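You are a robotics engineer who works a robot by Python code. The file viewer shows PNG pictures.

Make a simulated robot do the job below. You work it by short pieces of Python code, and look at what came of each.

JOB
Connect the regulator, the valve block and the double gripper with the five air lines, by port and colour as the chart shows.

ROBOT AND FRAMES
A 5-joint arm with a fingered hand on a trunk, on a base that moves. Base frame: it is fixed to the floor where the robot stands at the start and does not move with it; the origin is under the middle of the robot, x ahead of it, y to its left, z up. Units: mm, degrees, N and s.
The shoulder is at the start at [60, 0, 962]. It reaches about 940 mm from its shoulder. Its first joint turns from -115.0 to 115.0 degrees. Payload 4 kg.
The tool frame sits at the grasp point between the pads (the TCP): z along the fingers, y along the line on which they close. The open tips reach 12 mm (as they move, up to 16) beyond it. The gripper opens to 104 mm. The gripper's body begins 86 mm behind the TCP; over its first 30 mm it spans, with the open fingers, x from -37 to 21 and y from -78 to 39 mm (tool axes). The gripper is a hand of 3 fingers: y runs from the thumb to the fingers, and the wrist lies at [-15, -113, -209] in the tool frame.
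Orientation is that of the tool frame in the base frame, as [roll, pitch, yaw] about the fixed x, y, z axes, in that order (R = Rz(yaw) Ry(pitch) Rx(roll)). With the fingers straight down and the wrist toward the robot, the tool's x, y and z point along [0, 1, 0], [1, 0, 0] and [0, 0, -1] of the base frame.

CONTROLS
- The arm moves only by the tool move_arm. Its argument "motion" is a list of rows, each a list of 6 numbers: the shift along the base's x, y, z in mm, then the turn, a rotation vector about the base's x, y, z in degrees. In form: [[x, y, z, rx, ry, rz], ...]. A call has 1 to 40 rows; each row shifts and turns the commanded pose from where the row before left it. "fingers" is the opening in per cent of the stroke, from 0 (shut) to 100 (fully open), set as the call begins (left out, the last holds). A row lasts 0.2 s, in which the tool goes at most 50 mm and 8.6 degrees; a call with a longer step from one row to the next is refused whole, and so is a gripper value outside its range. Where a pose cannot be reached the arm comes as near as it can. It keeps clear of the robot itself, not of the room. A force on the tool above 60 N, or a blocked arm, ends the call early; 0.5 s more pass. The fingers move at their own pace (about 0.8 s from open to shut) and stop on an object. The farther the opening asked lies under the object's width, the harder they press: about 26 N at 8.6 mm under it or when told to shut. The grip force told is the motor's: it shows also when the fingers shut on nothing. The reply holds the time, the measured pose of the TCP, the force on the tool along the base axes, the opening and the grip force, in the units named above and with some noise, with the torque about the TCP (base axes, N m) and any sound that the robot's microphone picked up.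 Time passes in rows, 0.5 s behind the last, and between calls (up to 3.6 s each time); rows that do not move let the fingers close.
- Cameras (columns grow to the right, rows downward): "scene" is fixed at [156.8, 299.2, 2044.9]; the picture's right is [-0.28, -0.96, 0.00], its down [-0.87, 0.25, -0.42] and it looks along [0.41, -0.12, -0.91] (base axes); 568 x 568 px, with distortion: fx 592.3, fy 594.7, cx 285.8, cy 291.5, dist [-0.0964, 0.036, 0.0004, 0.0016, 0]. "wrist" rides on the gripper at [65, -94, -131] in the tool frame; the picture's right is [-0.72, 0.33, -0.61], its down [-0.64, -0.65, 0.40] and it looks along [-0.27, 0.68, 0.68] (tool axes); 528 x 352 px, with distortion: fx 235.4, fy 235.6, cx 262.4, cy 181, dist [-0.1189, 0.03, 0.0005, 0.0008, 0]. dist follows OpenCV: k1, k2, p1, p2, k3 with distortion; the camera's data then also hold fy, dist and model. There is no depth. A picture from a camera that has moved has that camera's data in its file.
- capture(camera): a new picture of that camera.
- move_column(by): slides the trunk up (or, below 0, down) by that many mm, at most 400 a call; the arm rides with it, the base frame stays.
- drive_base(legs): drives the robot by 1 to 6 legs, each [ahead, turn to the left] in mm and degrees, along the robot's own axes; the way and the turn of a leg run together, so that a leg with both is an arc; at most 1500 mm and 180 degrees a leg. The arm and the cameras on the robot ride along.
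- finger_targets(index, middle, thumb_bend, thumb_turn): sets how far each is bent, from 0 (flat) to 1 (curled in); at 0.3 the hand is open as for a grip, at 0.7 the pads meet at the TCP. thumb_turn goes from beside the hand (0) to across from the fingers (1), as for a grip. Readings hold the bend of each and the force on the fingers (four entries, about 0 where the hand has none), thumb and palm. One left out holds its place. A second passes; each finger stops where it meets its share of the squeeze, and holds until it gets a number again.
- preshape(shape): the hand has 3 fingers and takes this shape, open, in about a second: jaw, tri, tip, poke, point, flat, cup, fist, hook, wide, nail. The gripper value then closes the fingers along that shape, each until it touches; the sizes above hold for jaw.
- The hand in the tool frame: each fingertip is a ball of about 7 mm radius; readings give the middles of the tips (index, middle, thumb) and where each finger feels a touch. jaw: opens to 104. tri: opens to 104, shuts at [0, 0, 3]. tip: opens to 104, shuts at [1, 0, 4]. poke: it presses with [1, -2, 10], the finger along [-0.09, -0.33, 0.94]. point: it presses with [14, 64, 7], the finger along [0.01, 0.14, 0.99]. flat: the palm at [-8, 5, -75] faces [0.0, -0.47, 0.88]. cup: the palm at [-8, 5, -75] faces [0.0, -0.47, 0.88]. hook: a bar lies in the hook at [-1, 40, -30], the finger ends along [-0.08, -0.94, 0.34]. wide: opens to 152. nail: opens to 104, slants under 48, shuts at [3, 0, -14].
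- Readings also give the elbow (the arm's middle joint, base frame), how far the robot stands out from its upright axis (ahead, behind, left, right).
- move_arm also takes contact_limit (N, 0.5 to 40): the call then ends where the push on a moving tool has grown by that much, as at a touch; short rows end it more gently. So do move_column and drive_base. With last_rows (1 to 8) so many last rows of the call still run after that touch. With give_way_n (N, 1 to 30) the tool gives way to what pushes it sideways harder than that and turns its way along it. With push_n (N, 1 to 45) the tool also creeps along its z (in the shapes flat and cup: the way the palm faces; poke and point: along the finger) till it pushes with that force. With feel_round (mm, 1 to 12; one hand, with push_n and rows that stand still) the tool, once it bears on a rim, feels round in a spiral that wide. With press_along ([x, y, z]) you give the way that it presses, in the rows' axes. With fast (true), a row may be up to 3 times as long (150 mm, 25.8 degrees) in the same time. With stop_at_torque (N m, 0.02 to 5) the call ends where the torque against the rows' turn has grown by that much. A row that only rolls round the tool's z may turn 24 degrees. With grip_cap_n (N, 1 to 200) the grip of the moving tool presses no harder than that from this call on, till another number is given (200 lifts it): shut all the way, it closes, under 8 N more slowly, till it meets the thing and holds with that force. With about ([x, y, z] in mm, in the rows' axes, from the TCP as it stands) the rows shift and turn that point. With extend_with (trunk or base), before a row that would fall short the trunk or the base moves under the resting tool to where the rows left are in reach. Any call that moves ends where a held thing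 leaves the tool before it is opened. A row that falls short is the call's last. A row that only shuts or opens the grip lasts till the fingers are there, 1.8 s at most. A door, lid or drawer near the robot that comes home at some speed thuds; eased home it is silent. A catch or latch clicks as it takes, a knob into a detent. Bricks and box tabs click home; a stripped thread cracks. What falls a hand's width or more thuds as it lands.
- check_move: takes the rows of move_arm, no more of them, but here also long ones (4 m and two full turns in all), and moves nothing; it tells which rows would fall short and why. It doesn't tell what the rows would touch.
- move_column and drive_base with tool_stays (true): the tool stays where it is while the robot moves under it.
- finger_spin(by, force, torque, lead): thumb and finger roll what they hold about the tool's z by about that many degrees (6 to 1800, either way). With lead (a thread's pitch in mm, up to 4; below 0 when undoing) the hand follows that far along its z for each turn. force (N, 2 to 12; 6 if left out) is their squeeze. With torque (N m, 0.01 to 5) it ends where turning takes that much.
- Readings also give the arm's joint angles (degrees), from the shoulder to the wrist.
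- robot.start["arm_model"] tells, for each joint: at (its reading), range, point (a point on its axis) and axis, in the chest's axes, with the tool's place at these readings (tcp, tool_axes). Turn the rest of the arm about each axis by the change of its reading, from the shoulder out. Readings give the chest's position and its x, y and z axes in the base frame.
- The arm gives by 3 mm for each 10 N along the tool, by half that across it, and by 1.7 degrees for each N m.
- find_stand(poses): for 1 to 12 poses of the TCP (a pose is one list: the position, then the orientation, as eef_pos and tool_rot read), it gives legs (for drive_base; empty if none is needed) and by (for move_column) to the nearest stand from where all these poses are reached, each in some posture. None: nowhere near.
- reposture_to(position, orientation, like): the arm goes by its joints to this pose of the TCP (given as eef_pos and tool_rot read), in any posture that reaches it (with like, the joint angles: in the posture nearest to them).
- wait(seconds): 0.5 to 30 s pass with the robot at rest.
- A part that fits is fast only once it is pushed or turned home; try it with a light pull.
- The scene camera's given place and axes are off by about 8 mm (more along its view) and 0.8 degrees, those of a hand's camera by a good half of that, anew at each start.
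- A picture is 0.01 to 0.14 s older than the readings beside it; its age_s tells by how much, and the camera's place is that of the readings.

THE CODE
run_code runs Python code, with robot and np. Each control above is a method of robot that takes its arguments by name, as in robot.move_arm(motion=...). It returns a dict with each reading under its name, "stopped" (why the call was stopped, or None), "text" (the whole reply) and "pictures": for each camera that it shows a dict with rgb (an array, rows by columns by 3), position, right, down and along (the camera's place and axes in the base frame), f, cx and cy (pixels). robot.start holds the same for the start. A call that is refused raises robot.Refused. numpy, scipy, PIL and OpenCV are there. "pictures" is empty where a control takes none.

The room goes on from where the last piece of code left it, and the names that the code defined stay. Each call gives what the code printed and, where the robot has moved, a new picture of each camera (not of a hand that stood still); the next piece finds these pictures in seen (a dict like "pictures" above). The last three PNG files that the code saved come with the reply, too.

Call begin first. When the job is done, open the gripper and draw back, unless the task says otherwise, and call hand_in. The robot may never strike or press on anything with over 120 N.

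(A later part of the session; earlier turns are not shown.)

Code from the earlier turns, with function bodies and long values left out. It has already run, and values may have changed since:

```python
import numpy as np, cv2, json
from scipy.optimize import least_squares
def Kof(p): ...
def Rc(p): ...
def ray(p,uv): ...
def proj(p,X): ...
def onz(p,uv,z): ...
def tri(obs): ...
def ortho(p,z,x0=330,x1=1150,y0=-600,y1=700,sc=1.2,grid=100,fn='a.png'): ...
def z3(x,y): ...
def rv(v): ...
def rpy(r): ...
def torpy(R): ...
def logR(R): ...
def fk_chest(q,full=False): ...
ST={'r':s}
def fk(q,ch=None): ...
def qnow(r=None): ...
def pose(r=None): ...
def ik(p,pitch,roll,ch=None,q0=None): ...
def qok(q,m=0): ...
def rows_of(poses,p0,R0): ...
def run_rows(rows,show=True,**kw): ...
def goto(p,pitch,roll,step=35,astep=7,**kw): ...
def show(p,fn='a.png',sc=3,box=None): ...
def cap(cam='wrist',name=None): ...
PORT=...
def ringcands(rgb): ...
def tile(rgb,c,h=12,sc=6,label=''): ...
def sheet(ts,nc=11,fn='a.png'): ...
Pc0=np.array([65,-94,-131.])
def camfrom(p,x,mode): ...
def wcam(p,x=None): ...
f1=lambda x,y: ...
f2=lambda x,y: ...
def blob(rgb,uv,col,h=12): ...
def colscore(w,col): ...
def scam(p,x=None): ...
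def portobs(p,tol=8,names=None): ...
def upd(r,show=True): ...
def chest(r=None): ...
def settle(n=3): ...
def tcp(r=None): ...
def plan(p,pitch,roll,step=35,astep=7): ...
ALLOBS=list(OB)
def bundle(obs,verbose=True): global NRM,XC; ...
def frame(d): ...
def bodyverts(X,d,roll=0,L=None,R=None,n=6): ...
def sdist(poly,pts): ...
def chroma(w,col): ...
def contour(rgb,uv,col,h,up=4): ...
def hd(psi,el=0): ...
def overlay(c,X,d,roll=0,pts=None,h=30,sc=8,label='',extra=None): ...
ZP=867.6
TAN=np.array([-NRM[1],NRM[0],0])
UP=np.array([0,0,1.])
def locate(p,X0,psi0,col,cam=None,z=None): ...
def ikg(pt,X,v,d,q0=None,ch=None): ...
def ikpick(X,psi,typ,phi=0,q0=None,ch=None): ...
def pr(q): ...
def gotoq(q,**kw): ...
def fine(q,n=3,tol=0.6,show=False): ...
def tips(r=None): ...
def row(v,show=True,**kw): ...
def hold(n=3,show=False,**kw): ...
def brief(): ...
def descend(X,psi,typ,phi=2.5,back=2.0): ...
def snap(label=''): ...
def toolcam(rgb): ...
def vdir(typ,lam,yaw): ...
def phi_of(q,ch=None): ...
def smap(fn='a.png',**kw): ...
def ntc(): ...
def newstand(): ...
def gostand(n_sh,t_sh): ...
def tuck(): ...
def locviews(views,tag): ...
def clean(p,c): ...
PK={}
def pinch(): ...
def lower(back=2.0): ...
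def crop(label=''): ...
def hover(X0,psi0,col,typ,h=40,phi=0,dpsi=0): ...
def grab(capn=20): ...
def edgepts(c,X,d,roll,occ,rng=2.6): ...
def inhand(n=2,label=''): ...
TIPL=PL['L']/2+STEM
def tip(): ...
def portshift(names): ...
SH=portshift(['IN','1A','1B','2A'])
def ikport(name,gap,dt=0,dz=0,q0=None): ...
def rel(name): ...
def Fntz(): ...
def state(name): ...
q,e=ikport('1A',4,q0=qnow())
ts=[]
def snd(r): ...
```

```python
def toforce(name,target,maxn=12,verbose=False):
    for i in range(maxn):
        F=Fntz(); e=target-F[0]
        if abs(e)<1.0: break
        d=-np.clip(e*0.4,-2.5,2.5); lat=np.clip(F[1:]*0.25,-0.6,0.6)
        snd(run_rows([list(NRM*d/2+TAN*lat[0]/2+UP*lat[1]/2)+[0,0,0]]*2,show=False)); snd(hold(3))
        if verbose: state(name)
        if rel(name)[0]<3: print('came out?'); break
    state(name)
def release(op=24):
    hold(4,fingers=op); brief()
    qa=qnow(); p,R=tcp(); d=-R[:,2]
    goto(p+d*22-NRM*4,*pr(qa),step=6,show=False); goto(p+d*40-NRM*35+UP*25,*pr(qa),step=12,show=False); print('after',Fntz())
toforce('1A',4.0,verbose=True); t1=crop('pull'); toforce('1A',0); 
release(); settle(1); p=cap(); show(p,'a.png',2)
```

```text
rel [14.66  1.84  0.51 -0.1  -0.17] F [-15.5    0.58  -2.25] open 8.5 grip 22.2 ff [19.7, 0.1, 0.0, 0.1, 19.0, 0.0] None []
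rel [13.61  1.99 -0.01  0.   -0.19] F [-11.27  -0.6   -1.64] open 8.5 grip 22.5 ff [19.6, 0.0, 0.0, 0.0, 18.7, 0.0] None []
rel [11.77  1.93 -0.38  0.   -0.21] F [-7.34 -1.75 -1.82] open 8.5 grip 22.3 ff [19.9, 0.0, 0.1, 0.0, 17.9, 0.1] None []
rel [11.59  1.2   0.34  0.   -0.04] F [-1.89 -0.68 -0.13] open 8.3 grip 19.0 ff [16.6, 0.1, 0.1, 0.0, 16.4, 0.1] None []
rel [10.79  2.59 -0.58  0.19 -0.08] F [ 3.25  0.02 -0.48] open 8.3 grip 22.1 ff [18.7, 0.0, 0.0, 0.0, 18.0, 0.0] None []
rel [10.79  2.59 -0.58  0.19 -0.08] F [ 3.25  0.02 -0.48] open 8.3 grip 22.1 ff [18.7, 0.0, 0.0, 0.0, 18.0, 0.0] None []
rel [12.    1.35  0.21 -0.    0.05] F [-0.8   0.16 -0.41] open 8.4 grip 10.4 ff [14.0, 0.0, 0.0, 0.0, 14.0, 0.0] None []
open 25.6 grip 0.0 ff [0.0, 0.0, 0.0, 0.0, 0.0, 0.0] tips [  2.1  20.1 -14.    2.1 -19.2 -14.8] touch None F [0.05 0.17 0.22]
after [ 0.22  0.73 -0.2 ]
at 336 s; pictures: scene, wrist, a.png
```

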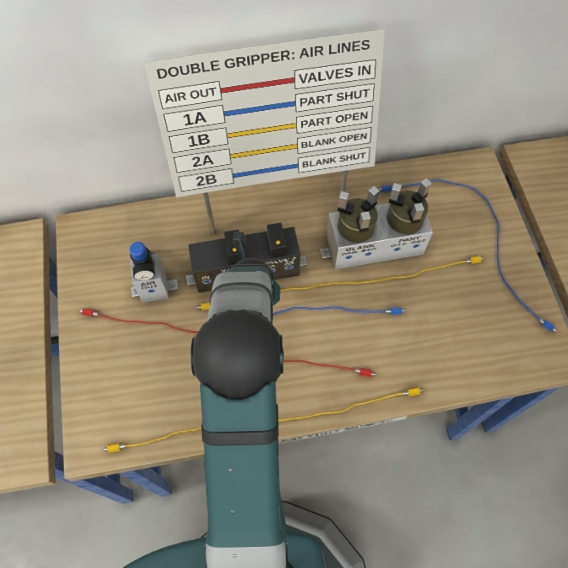

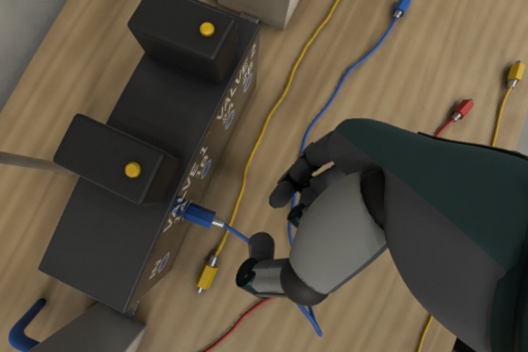

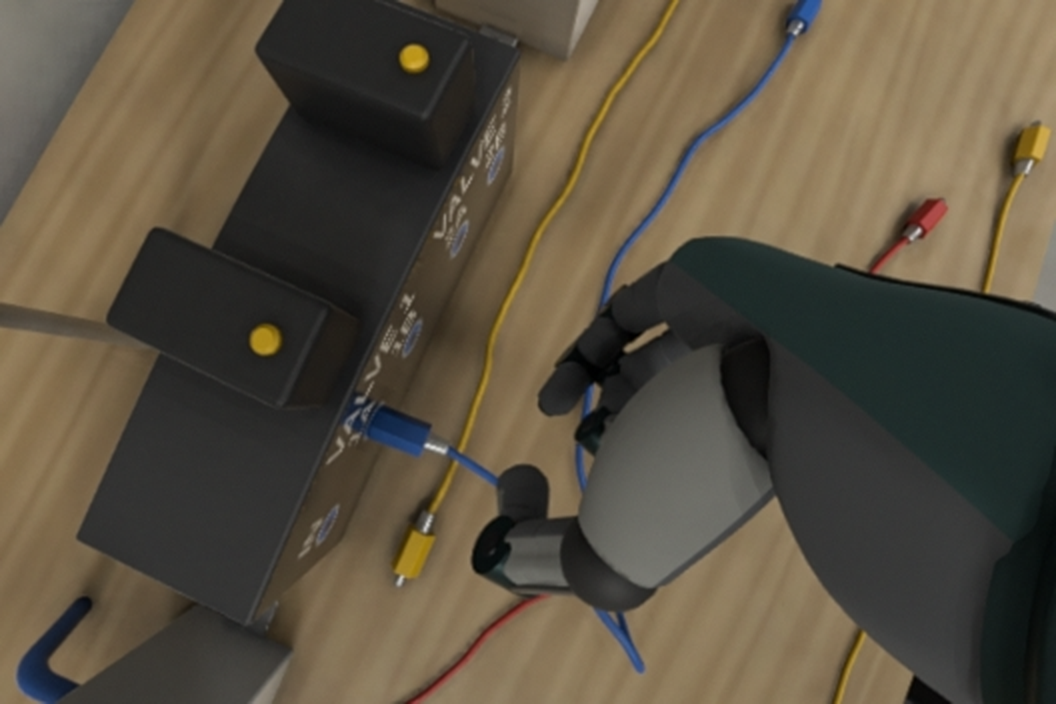

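```python
goto([600,250,1050],150,60,show=False); goto([600,330,1000],143,10,show=False); settle(1); p=cap(); show(p,'b.png',2)
def aside(side=1):
    c,R=chest(); sh=c+R@[60,0,0]; h=np.degrees(np.arctan2(R[1,0],R[0,0]))
    if tcp()[0][2]<1080: goto(np.r_[tcp()[0][:2]-NRM[:2]*15,1100],*pr(qnow()),show=False)
    tuck(); qa=qnow(); rows=[];pp,RR=fk(qa)
    for t in np.linspace(0,1,12)[1:]:
        q=qa.copy(); q[0]=qa[0]+(-side*75-qa[0])*t; p,R=fk(q); rows.append(list(p-pp)+list(logR(R@RR.T)));pp,RR=p,R
    run_rows(rows,show=False)
def front():
    qa=qnow(); n=int(abs(qa[0])/6.5)+1; rows=[];pp,RR=fk(qa)
    for t in np.linspace(0,1,n+1)[1:]:
        q=qa.copy(); q[0]=qa[0]*(1-t); p,R=fk(q); rows.append(list(p-pp)+list(logR(R@RR.T)));pp,RR=p,R
    run_rows(rows,show=False)
aside(1); p=smap()
```

```text
at 348 s; pictures: scene, wrist, b.png, a.png
```

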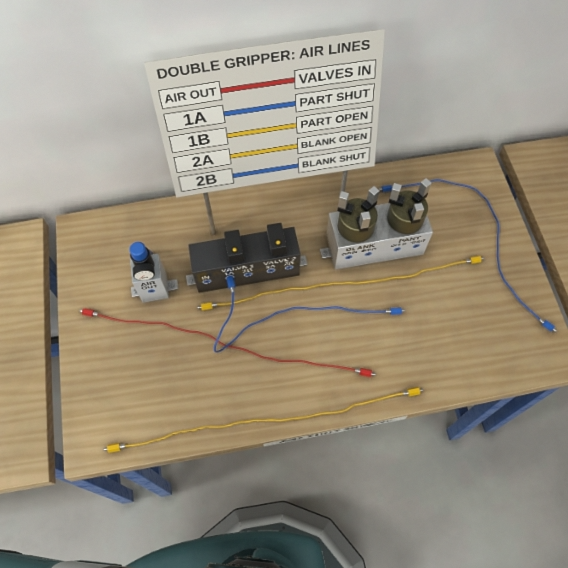

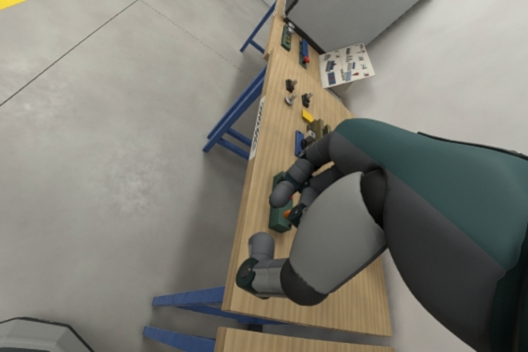

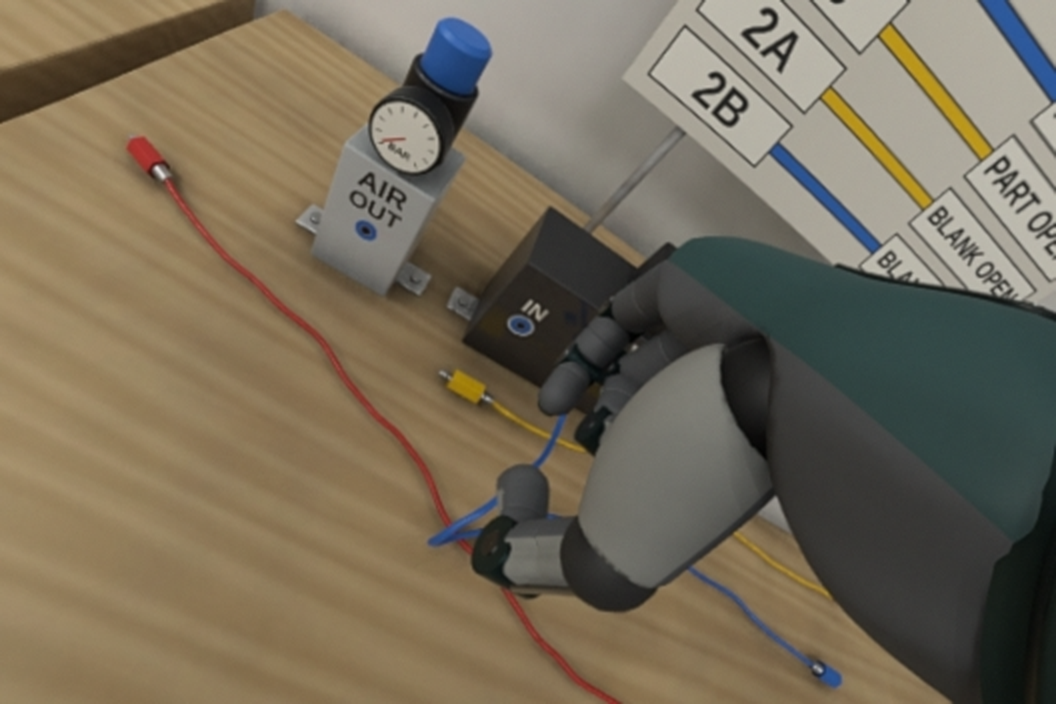

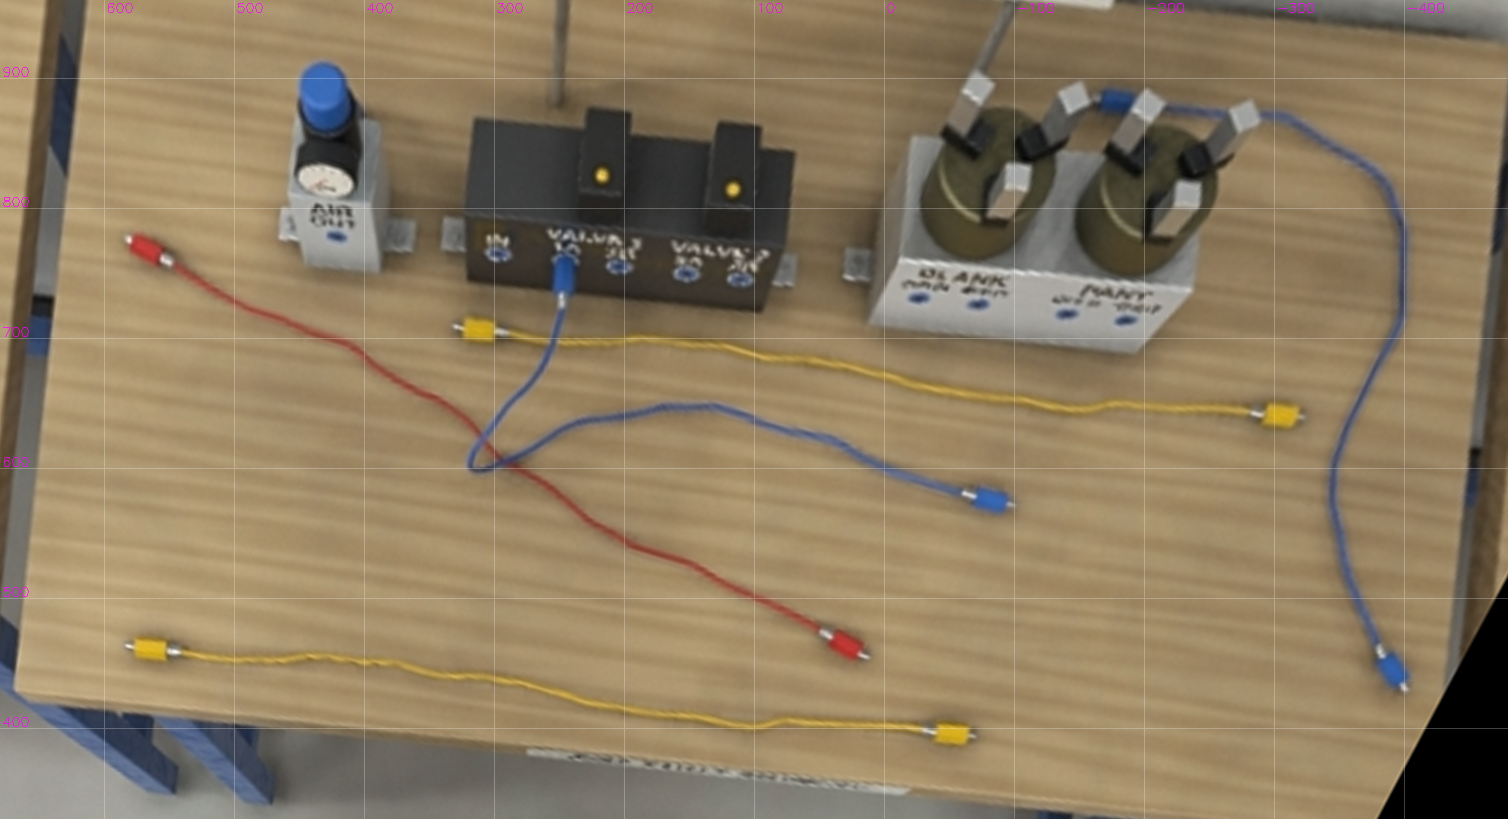

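```python
def place(X,psi,via=40,step=20):
    X=np.array([X[0],X[1],ZP]); typ=PK['typ']; v=PK['vt']; l0=np.degrees(np.arcsin(v[2]))
    q,e,lam=ikpick(X+[0,0,via],psi,typ,0,q0=qnow()); assert e<0.5,(q,e); gotoq(q,step=step,show=False)
    dz=max(0,24*abs(np.sin(np.radians(lam-l0)))-3)+2
    q,e,lam=ikpick(X+[0,0,dz],psi,typ,0,q0=qnow()); assert e<0.5,(q,e); print('place lam',lam,'held',l0,'dz',dz)
    gotoq(q,step=8,show=False); hold(2); hold(4,fingers=30); brief()
    goto(tcp()[0]+[0,0,45],*pr(qnow()),step=10,show=False)
def pick(X0,psi0,col,typ,back=2.5,**kw):
    hover(X0,psi0,col,typ,**kw); lower(back); ok=False
    if ST['r']['finger forces'][1]<0.7 and (pinch()-PK['G'])[2]<2.2: ok=grab()
    else: print('NOT DOWN')
    sheet(PK['t'],4); return ok
front()
ok=pick((575,-82),-104,'b','B')
```

```text
plug [574.89 -79.07 867.6 ] psi -103.9 lam 25.7 [ 36.28  60.26  95.88 -20.12 -38.67] 4.2483597774047227e-13
fine err [-0.68 -0.83 -0.29] [ 0.09 -0.12 -0.26] F [-0.3  -0.05  0.15]
fine err [-0.16  0.01  0.05] [0.01 0.1  0.06] F [0.4  0.15 0.  ]
open 28.5 grip 0.1 ff [3.3, 0.0, 0.0, 0.0, 0.0, 0.0] tips [  1.6  21.8 -14.3   1.4 -21.5 -15. ] touch [[5.0, 17.4, -5.9], None, None] F [-0.84 -0.75  3.49]
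pinch-G [-0.15  0.4   2.17] None
open 11.9 grip 5.0 ff [6.8, 0.0, 0.0, 0.0, 5.0, 0.1] tips [  2.2  11.4 -14.4   3.6 -13.9 -14.9] touch [[5.1, 7.4, -11.4], None, [4.4, -9.2, -12.9]] F [-0.03 -0.23  3.26]
open 8.9 grip 9.1 ff [7.9, 0.1, 0.0, 0.1, 7.3, 0.1] tips [  3.5  11.1 -14.6   2.7 -14.4 -15.3] touch [[2.9, 5.7, -11.3], None, [3.1, -9.1, -11.2]] F [ 0.32  0.07 -0.18]
in hand (from bench) [  0.33  -0.09 -12.2 ] [-0.9  -0.    0.43]
at 373 s; pictures: scene, wrist, a.png
```

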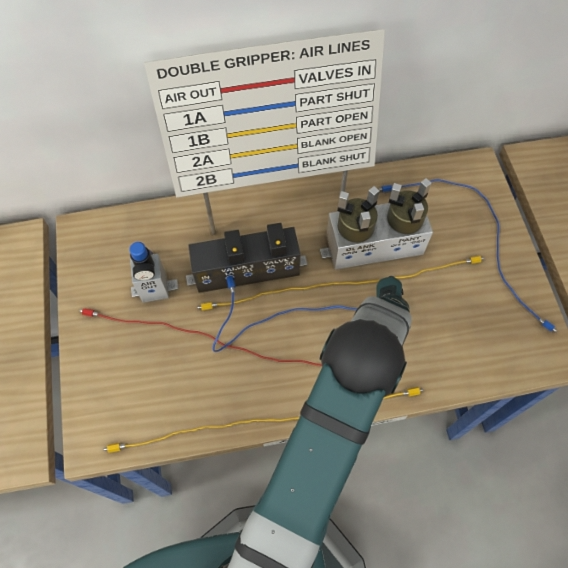

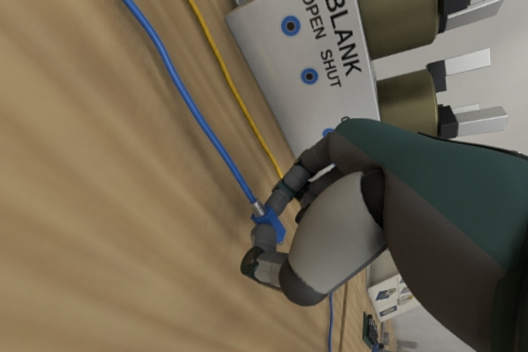

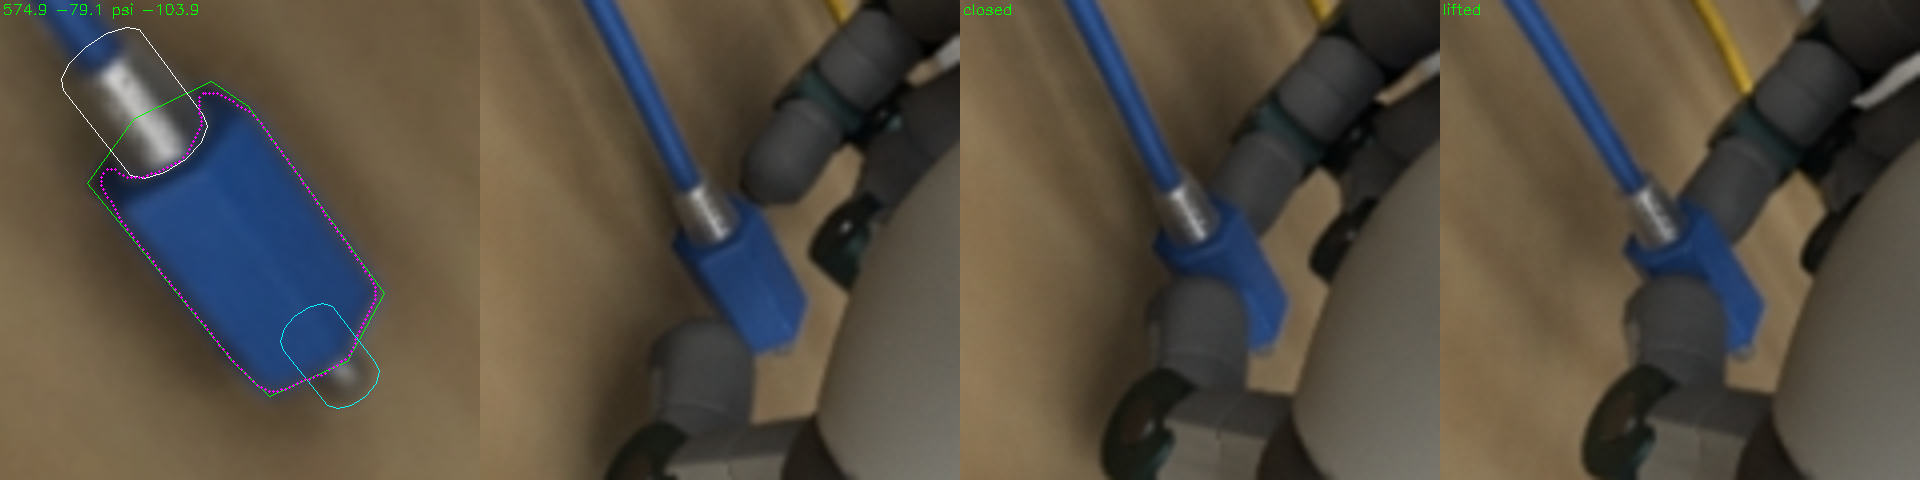

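```python
t=inhand(); sheet([t],1,'b.png')
place((555,-195),-106,step=12)
goto(np.r_[tcp()[0][:2]+[-40,20],1100],143,-20,show=False)
p=smap()
```

```text
inhand [ -0.35  -1.49 -10.31  23.88   0.87   6.52] n 61 cost 0.03 tip [-20.37  -1.16  -1.45]
place lam 32.44209783641826 held 23.87698940191637 dz 2.5788274416426393
open 31.4 grip 0.0 ff [0.1, 0.0, 0.0, 0.1, 0.1, 0.0] tips [  2.   22.6 -14.9   1.8 -23.9 -13.1] touch None F [ 0.18 -0.26  0.79]
at 382 s; pictures: scene, wrist, b.png, a.png
```

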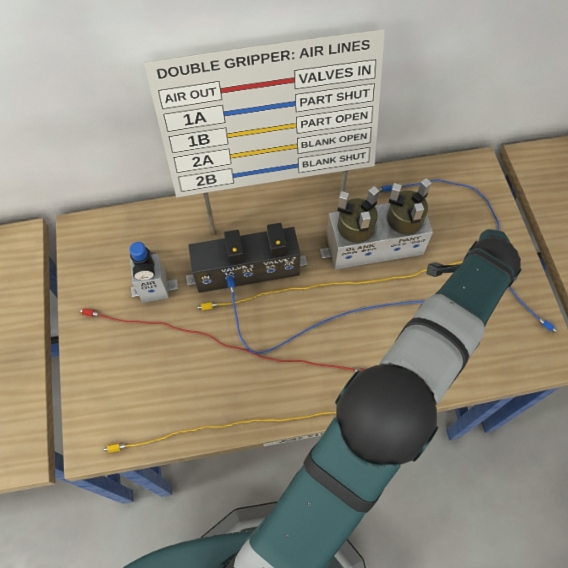

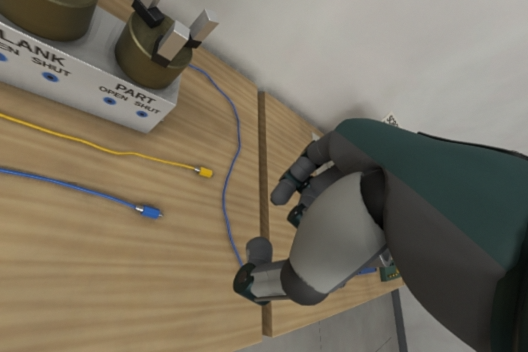

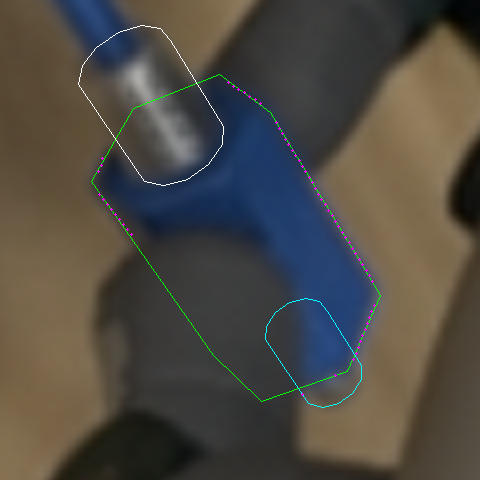

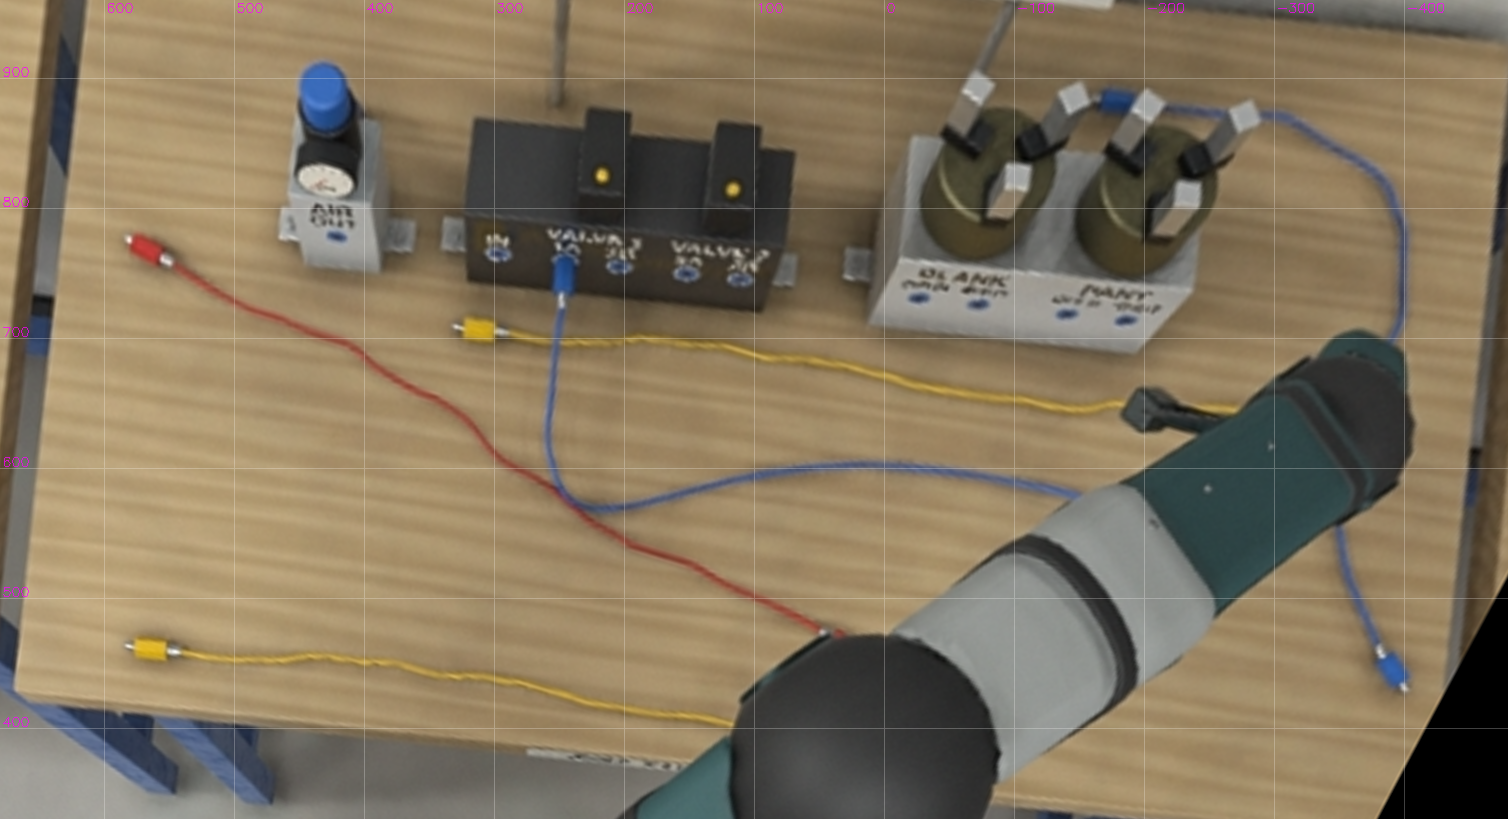

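```python
gostand(90,628)
locviews([([640,330,980],140,10),([640,400,970],135,50)],'g')
bundle(ALLOBS)
hover((767.5,568),58,'r','A'); sheet(PK['t'],1,'b.png')
```

```text
t 395.5 p [ 549.1   596.77 1166.43] F [-0.3, 0.2, 0.0] open 31.4 0.2 q [ -0.1  -5.  133.1  14.9   0.4] stop: None
t 396.9 p [ 580.98  596.83 1166.01] F [0.1, 0.2, 0.7] open 31.4 0.1 q [ -0.1  -5.  133.1  14.9   0.4] stop: None
n,t,heading (np.float64(30.169504407083174), np.float64(627.1763930781133), np.float64(-4.749367966371011))
g0 [('air', [0.2, 0.6]), ('IN', [0.1, 0.5]), ('1A', [2.3, 7.9])]
g1 [('air', [0.0, -0.1]), ('IN', [-0.1, -0.1]), ('1A', [5.8, 3.7]), ('1B', [-0.2, -0.2]), ('2A', [0.1, -0.7]), ('2B', [-0.0, -0.8])]
rms 0.115146394674849 XC [ 1.16  0.22  4.83 -0.31 -0.65  0.55] [0.46 0.45 0.78 0.07 0.06 0.05] ang -6.175310306445658 
t [494.66 374.76 324.87 284.7  234.72 194.75  61.82  17.68 -48.38 -92.17] 
n,z [705.96 705.93 706.06 909.73 909.86 910.05] [0.9  0.83 0.86 0.95 0.89 0.93] 
OFF {0: array([0., 0., 0., 0.]), 1: array([ 1.11, -0.19, -0.39,  0.07]), 2: array([ 0.5 ,  0.96,  0.11, -0.05]), 3: array([ 0.74,  0.61, -0.2 , -0.07])}
plug [767.24 564.34 867.6 ] psi 61.1 lam 17.3 [  2.5   59.49  98.46 -18.28  27.39] 4.0307045906544243e-13
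at 409 s; pictures: scene, wrist, a.png, b.png
```

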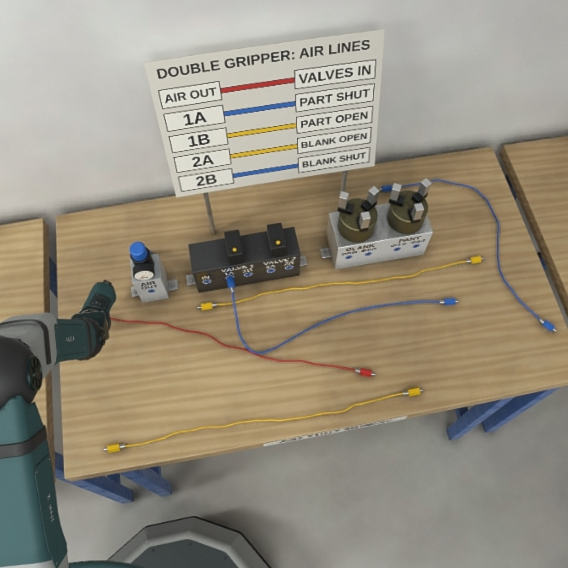

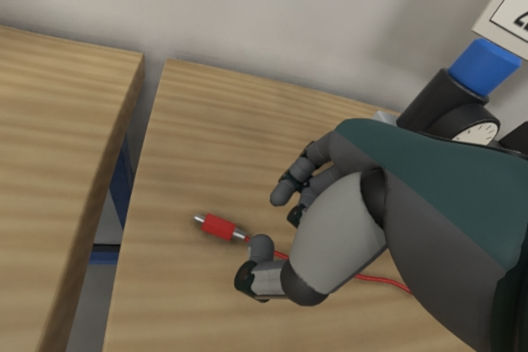

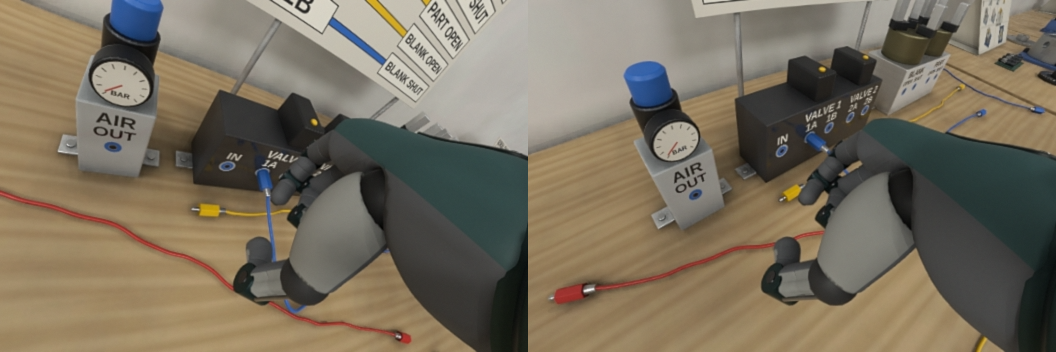

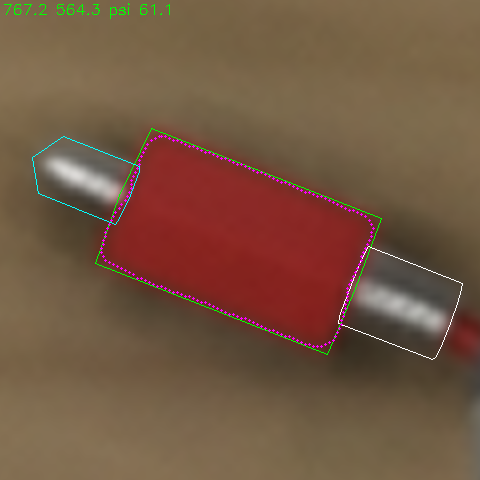

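```python
PK['dpsi']=-4; lower(3.0)
if ST['r']['finger forces'][1]<0.7 and (pinch()-PK['G'])[2]<2.2:
    if grab(): PK['t'].append(inhand())
sheet(PK['t'][1:],4)
SH=np.zeros(3)
def clearance(name):
    q,e=ikport(name,-12); p,R=fk(q); print(name,q,e,'phi %.1f'%phi_of(q))
    for nm,pt in dict(cam=Pc0,wrist=[-15,-113,-209],thenar=[24,-30,-60],pip=[6,40,-39],mid=[-18,8,-31],body=[-37,0,-86],body2=[-28,30,-60],body3=[-37,39,-86]).items():
        w=p+R@np.array(pt,float)-PORT[name]; print('  ',nm,np.array([w@NRM,w@TAN,w[2]]).round(0),end='')
    print()
clearance('air')
```

```text
fine err [-0.24 -0.14 -0.75] [ 0.12  0.39 -0.11] F [ 0.1  -0.5  -0.25]
fine err [-0.39 -0.17 -0.39] [ 0.05  0.28 -0.03] F [ 0.1   0.05 -0.25]
open 27.6 grip 0.0 ff [0.7, 0.0, 0.0, 0.0, 2.5, 0.0] tips [  1.9  20.5 -13.7   1.6 -22.  -15.2] touch [[-1.7, 16.1, -8.2], None, [-2.1, -24.0, -6.3]] F [-0.45 -0.48  3.47]
pinch-G [-1.   -0.19  0.47] None
open 10.7 grip 5.4 ff [6.6, 0.1, 0.1, 0.0, 7.1, 0.1] tips [  2.6  10.8 -14.3   2.7 -14.3 -15.4] touch [[3.0, 6.5, -13.6], None, [2.8, -9.0, -12.6]] F [-0.27  0.21  2.8 ]
open 8.6 grip 9.4 ff [8.3, 0.0, 0.0, 0.1, 8.1, 0.1] tips [  3.4   9.8 -13.7   1.6 -13.6 -15. ] touch [[3.9, 6.4, -15.9], None, [2.4, -9.6, -12.5]] F [-0.14 -0.12 -0.07]
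in hand (from bench) [  6.34   0.1  -13.78] [ 0.93 -0.07  0.35]
inhand [  5.06  -1.87 -11.2   24.35  -0.9    4.75] n 64 cost 0.04 tip [25.01 -2.22 -2.17]
air [16.52 54.4  91.84 14.41 89.94] 3.1040774610079474e-13 phi 34.6
   cam [ -3.  -0. 162.]   wrist [-108.   -5.  206.]   thenar [-12.  -6.  59.]   pip [-21. -49.  -3.]   mid [-39. -13.   2.]   body [-79. -29.  41.]   body2 [-61. -43.   8.]   body3 [-80. -62.  19.]
at 429 s; pictures: scene, wrist, a.png
```

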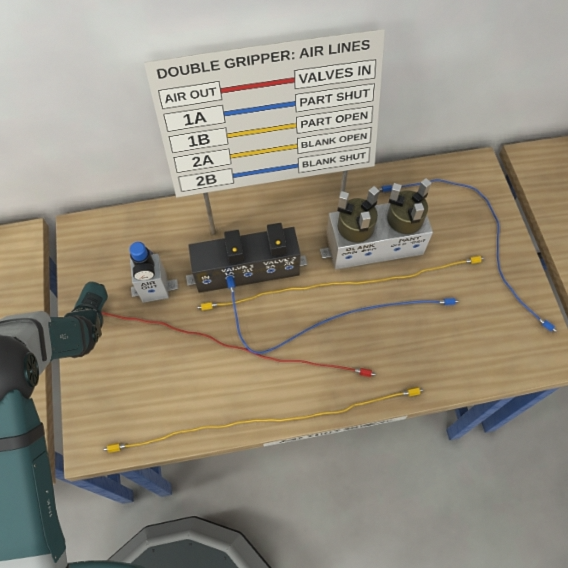

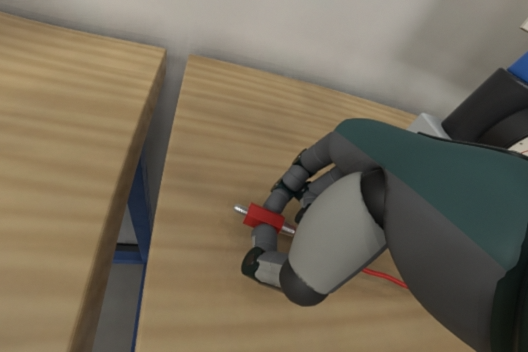

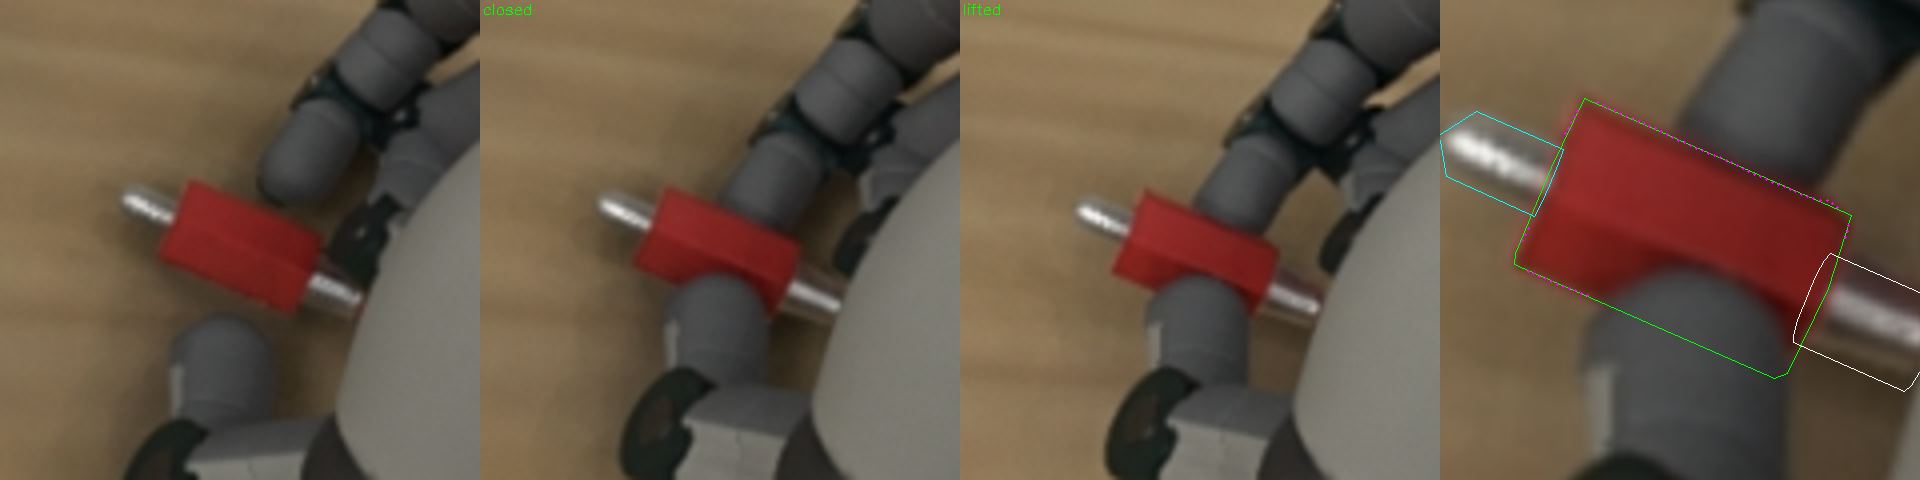

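```python
def approach(name,names,gap=50):
    global SH
    SH=np.zeros(3); q,e=ikport(name,gap,q0=qnow()); assert e<0.5; gotoq(q,step=15,show=False); settle(); brief()
    t=inhand(); sh=portshift(names); SH=sh if sh is not None else np.zeros(3)
    q,e=ikport(name,15,q0=qnow()); gotoq(q,step=8,show=False); fine(q,3,0.7)
    q,e=ikport(name,4,q0=qnow()); gotoq(q,step=4,show=False); fine(q,3,0.7); state(name); PK['t']=[t,crop('gap4')]
def insert(name):
    snapped=False
    for i in range(22):
        e=rel(name); lat=-0.3*np.clip(e[1:3],-2,2) if e[0]<0 else np.clip(Fntz()[1:]*0.15,-0.4,0.4)
        r=run_rows([list(NRM*0.9+TAN*lat[0]/2+UP*lat[1]/2)+[0,0,0]]*2,show=False,contact_limit=8); r2=hold(3)
        if 'snap' in r['text'] or 'snap' in r2['text']: snapped=True; print('SNAP')
        e=rel(name);F=Fntz(); print(e[:3].round(1),F.round(1),'%.0f'%ST['r']['gripper_force'],r['stopped'] or '')
        if ST['r']['opening']<5: print('LOST'); break
        if -F[0]>8 and e[0]<3.2: print('BLOCKED'); break
        if snapped and -F[0]>14: break
        if -F[0]>21 or e[0]>15: break
    PK['t'].append(crop('in')); return snapped
q,e=ikport('air',50); pi_,ro_=pr(q); pi0,ro0=pr(qnow())
goto([720,570,960],pi0+5,ro0+10,step=15,show=False)
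goto([640,480,960],(pi0+pi_)/2+5,ro_-20,step=15,show=False)
approach('air',['air','IN']); sheet(PK['t'],2)
```

```text
open 8.1 grip 8.7 ff [8.0, 0.1, 0.1, 0.1, 8.0, 0.1] tips [  4.2  11.4 -12.5   4.  -14.1 -15. ] touch [[4.2, 6.5, -14.5], None, [3.4, -8.3, -13.8]] F [ 0.28  0.17 -0.48]
inhand [  6.13  -1.6  -11.62  23.1    0.37  48.69] n 64 cost 0.05 tip [26.27 -1.46 -3.03]
ports ['air', 'IN'] shift n,t,z [ 0.87 -0.38  0.5 ]
fine err [ 0.23  0.45 -0.19] [-0.03  0.08  0.24] F [ 0.2  0.2 -0.2]
fine err [ 0.74 -0.85  1.72] [ 0.07  0.01 -0.22] F [0.15 0.05 0.55]
rel [-3.19 -0.88  1.72 -0.22 -0.01] F [ 0.04  0.47 -0.1 ] open 7.8 grip 8.6 ff [7.9, 0.0, 0.0, 0.1, 7.8, 0.0] None []
at 447 s; pictures: scene, wrist, a.png
```

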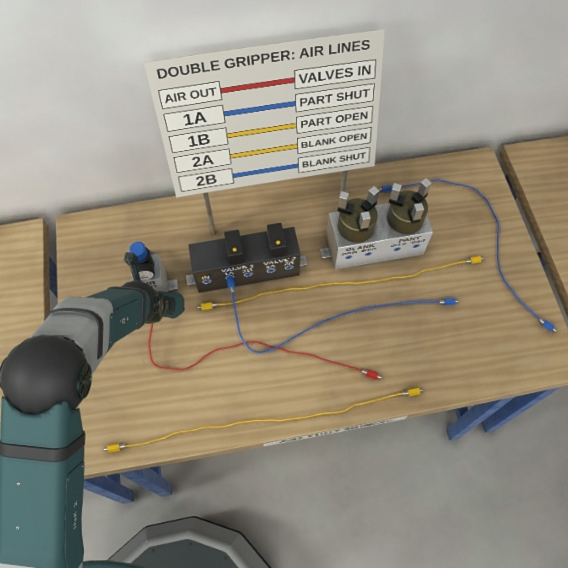

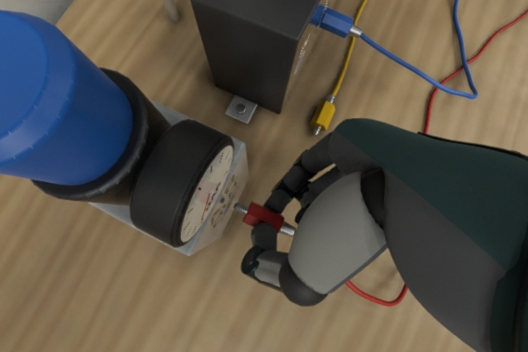

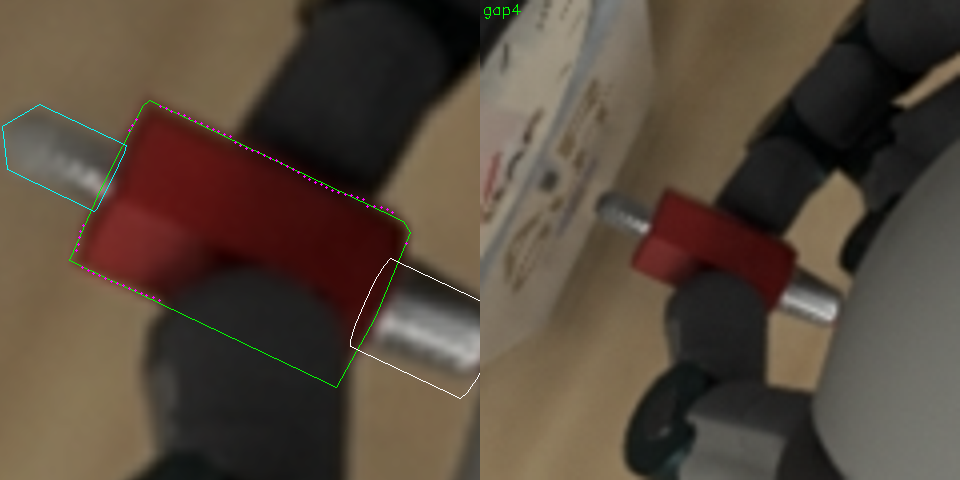

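```python
def fine(q,n=3,tol=0.6,show=False):
    pt,Rt=fk(q)
    for i in range(n):
        settle(2); p,R=tcp(); dp=pt-p; dr=logR(Rt@R.T)
        if np.linalg.norm(dp)<tol and np.linalg.norm(dr)<0.6: break
        g=0.9 if np.linalg.norm(dp)>2.5 else 0.55
        upd(robot.move_arm(motion=[list(map(float,g*np.r_[dp,dr]))]),show)
    else: settle(2)
    p,R=tcp(); print('fine err',(p-pt).round(1))
q,e=ikport('air',3.5,q0=qnow()); fine(q,3,0.7)
ok=insert('air'); sheet(PK['t'][1:],2)
```

```text
fine err [ 0.2 -0.7  0.2]
[-1.4 -1.1 -0.6] [ 0.1  0.1 -0.1] 9 
[ 0.   0.7 -0.5] [-0.1  0.2 -0.4] 10 
[ 1.8  1.2 -0.7] [-1.9 -0.6 -1. ] 9 
[ 3.2  0.5 -1. ] [-2.5 -1.1 -2. ] 20 
[ 3.6  0.4 -1.7] [-5.  -0.8 -1.3] 20 
[ 4.3  0.2 -1.7] [-6.7 -0.6 -1.6] 20 
[ 6.  -0.5 -1.6] [-8.7 -1.5 -2.1] 20 
[ 7.2 -0.3 -2.2] [-11.1   0.4  -1.7] 20 
SNAP
[10.1 -1.  -2.3] [-10.3   0.5  -1.8] 20 
[11.2 -1.1 -2.6] [-11.3   1.9  -0.1] 20 
[11.6 -0.4 -2.4] [-11.9   0.6  -1.5] 20 
[13.1 -0.  -0.8] [-16.7   1.6   1.2] 20
at 470 s; pictures: scene, wrist, a.png
```

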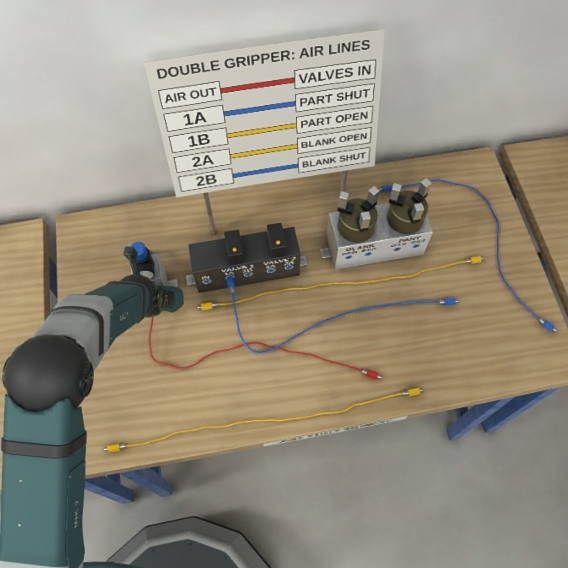

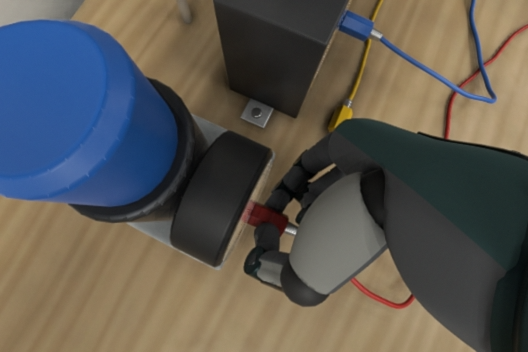

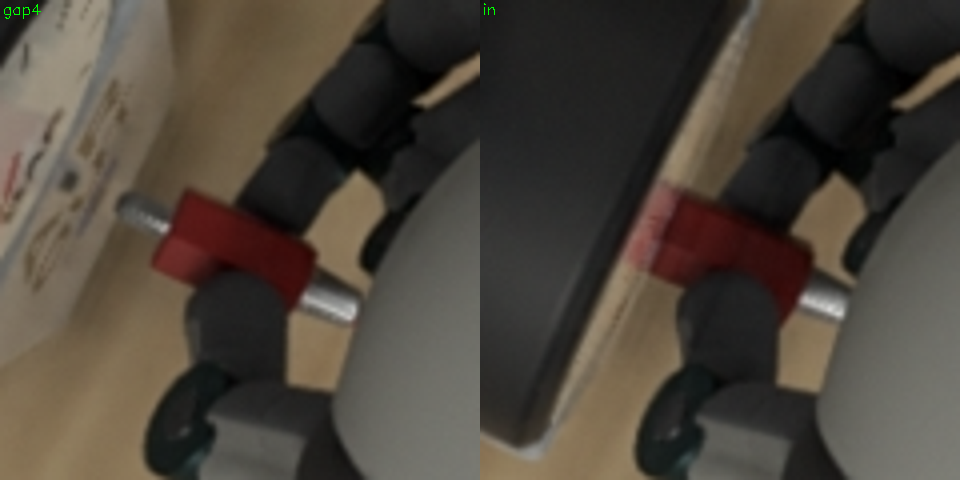

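```python
def finish(name):
    toforce(name,4.0); toforce(name,0); release(); settle(1); return cap()
p=finish('air'); show(p,'b.png',2,(100,100,400,330))
goto([600,400,1050],150,50,show=False); goto([480,150,1020],143,-20,show=False)
hover((457,20),-118,'r','B',phi=-2); sheet(PK['t'],1)
sv=dict(PK); PK['Xt']=np.array([-0.5,-1.5,-11.]); PK['vt']=vdir('B',27,0); SH=np.zeros(3); clearance('IN'); PK.update(sv)
```

```text
rel [10.54 -0.08 -1.87  0.28  0.16] F [ 4.06  0.31 -0.09] open 6.7 grip 20.7 ff [18.0, 0.1, 0.1, 0.0, 19.5, 0.0] None []
rel [10.4  -0.67 -1.55  0.08  0.09] F [ 0.88 -1.15 -0.74] open 6.8 grip 8.5 ff [10.8, 0.0, 0.0, 0.1, 9.3, 0.0] None []
open 25.1 grip 0.0 ff [0.0, 0.0, 0.0, 0.1, 0.1, 0.0] tips [  2.6  20.3 -12.7   1.8 -21.3 -14.8] touch None F [ 0.14 -0.48 -0.14]
after [-0.56 -0.36  0.1 ]
plug [454.71  18.32 867.6 ] psi -121.3 lam 29.0 [ 58.27  64.28  87.46 -19.14 -41.2 ] 2.387877065692839e-13
IN [  21.13   58.72   82.31   16.31 -128.34] 2.5428049560392956e-11 phi 48.3
   cam [-123.   -4.  120.]   wrist [-87.  62. 205.]   thenar [-54.   5.  43.]   pip [-28.  44. -16.]   mid [-3. 26. 10.]   body [-11.  63.  54.]   body2 [-8. 63. 14.]   body3 [-11.  89.  25.]
at 494 s; pictures: scene, wrist, b.png, a.png
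```

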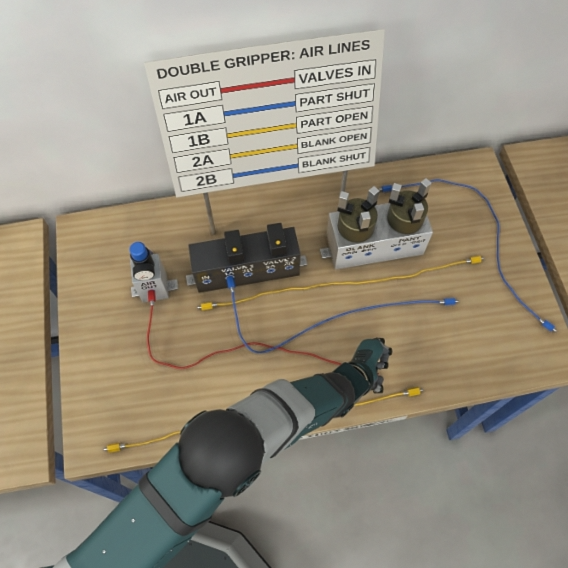

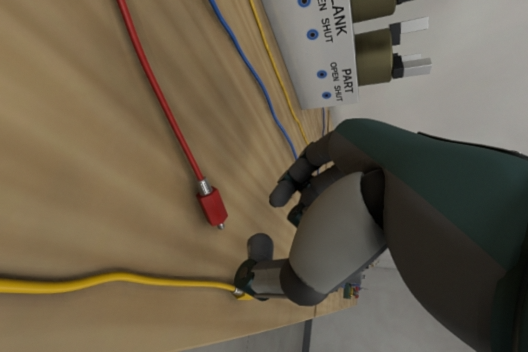

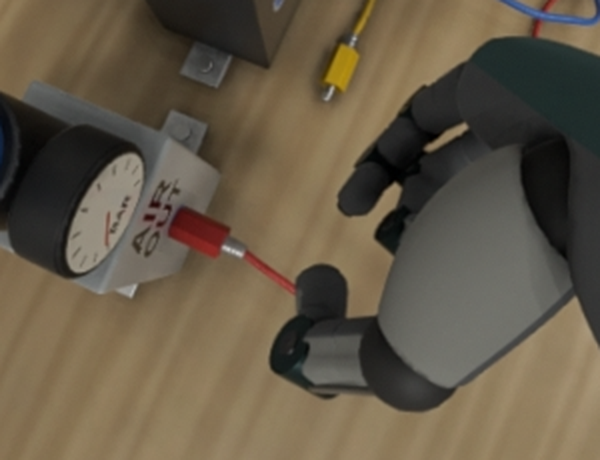

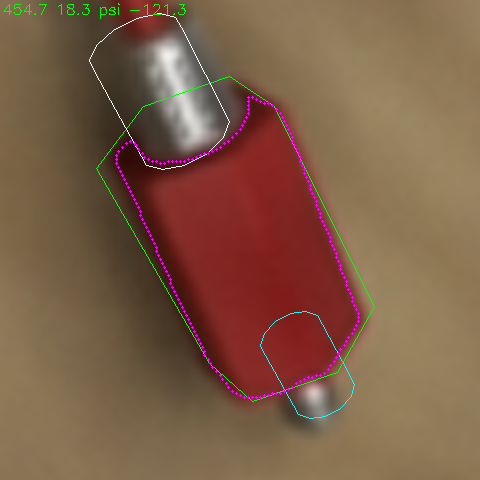

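```python
locate0=locate
def locate(p,X0,psi0,col,cam=None,z=None):
    X,psi,t=locate0(p,X0,psi0,col,cam,z); c=dict(cam or wcam(p)); c['col']=col; x=np.r_[X[:2],psi]
    for rng in (3,2.6,2.6):
        E=edgepts(c,np.r_[x[:2],X[2]],hd(x[2]),0,[],rng)
        if len(E)<15: return X,psi,t
        x=least_squares(lambda x:np.r_[sdist(proj(c,bodyverts(np.r_[x[:2],X[2]],hd(x[2]))),E),(x[:2]-X[:2])*0.3],x,loss='soft_l1',f_scale=0.6).x
    X=np.r_[x[:2],X[2]]; return X,x[2],overlay(c,X,hd(x[2]),0,E,30,8,'%.1f %.1f psi %.1f'%tuple(x))
settle(); X,psi,t=locate(cap(),PK['X'],PK['psi'],'r'); print(X,psi); PK.update(X=X,psi=psi,t=[t])
lower(4.0)
if ST['r']['finger forces'][1]<0.7 and (pinch()-PK['G'])[2]<2.5:
    if grab(): PK['t'].append(inhand()); clearance('IN')
sheet([PK['t'][0]]+PK['t'][2:],4)
```

```text
[454.6   18.42 867.6 ] -127.254279144898
fine err [ 0.7  0.6 -0.3]
fine err [ 0.7 -0.1 -0.6]
open 28.8 grip 0.1 ff [0.1, 0.0, 0.0, 0.1, 3.1, 0.0] tips [  2.1  22.1 -14.2   1.9 -22.1 -15.6] touch [None, None, [6.9, -23.4, -8.5]] F [0.74 0.12 3.02]
pinch-G [ 0.87 -0.42  1.43] None
open 10.4 grip 4.9 ff [7.3, 0.0, 0.0, 0.0, 6.8, 0.0] tips [  4.3  12.1 -14.3   3.2 -13.7 -14.9] touch [[5.0, 7.2, -11.9], None, [3.4, -8.5, -13.5]] F [-0.58  0.03  3.4 ]
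open 8.0 grip 8.7 ff [8.5, 0.0, 0.0, 0.1, 7.7, 0.1] tips [  3.   10.2 -13.9   2.5 -14.1 -15.3] touch [[4.2, 5.8, -11.1], None, [4.3, -8.9, -11.8]] F [ 0.01  0.03 -0.22]
in hand (from bench) [ -1.57  -0.37 -12.36] [-0.93  0.    0.38]
inhand [-0.26 -1.56 -9.82 21.64  0.83  2.96] n 60 cost 0.02 tip [-20.62  -1.24  -1.75]
IN [  21.02   59.91   78.03   23.28 -123.44] 4.4715209276476343e-13 phi 45.3
   cam [-117.   -1.  127.]   wrist [-71.  58. 213.]   thenar [-51.   7.  46.]   pip [-26.  47. -12.]   mid [-1. 25. 12.]   body [-4. 61. 58.]   body2 [-2. 63. 18.]   body3 [-3. 88. 30.]
at 516 s; pictures: scene, wrist, a.png
```

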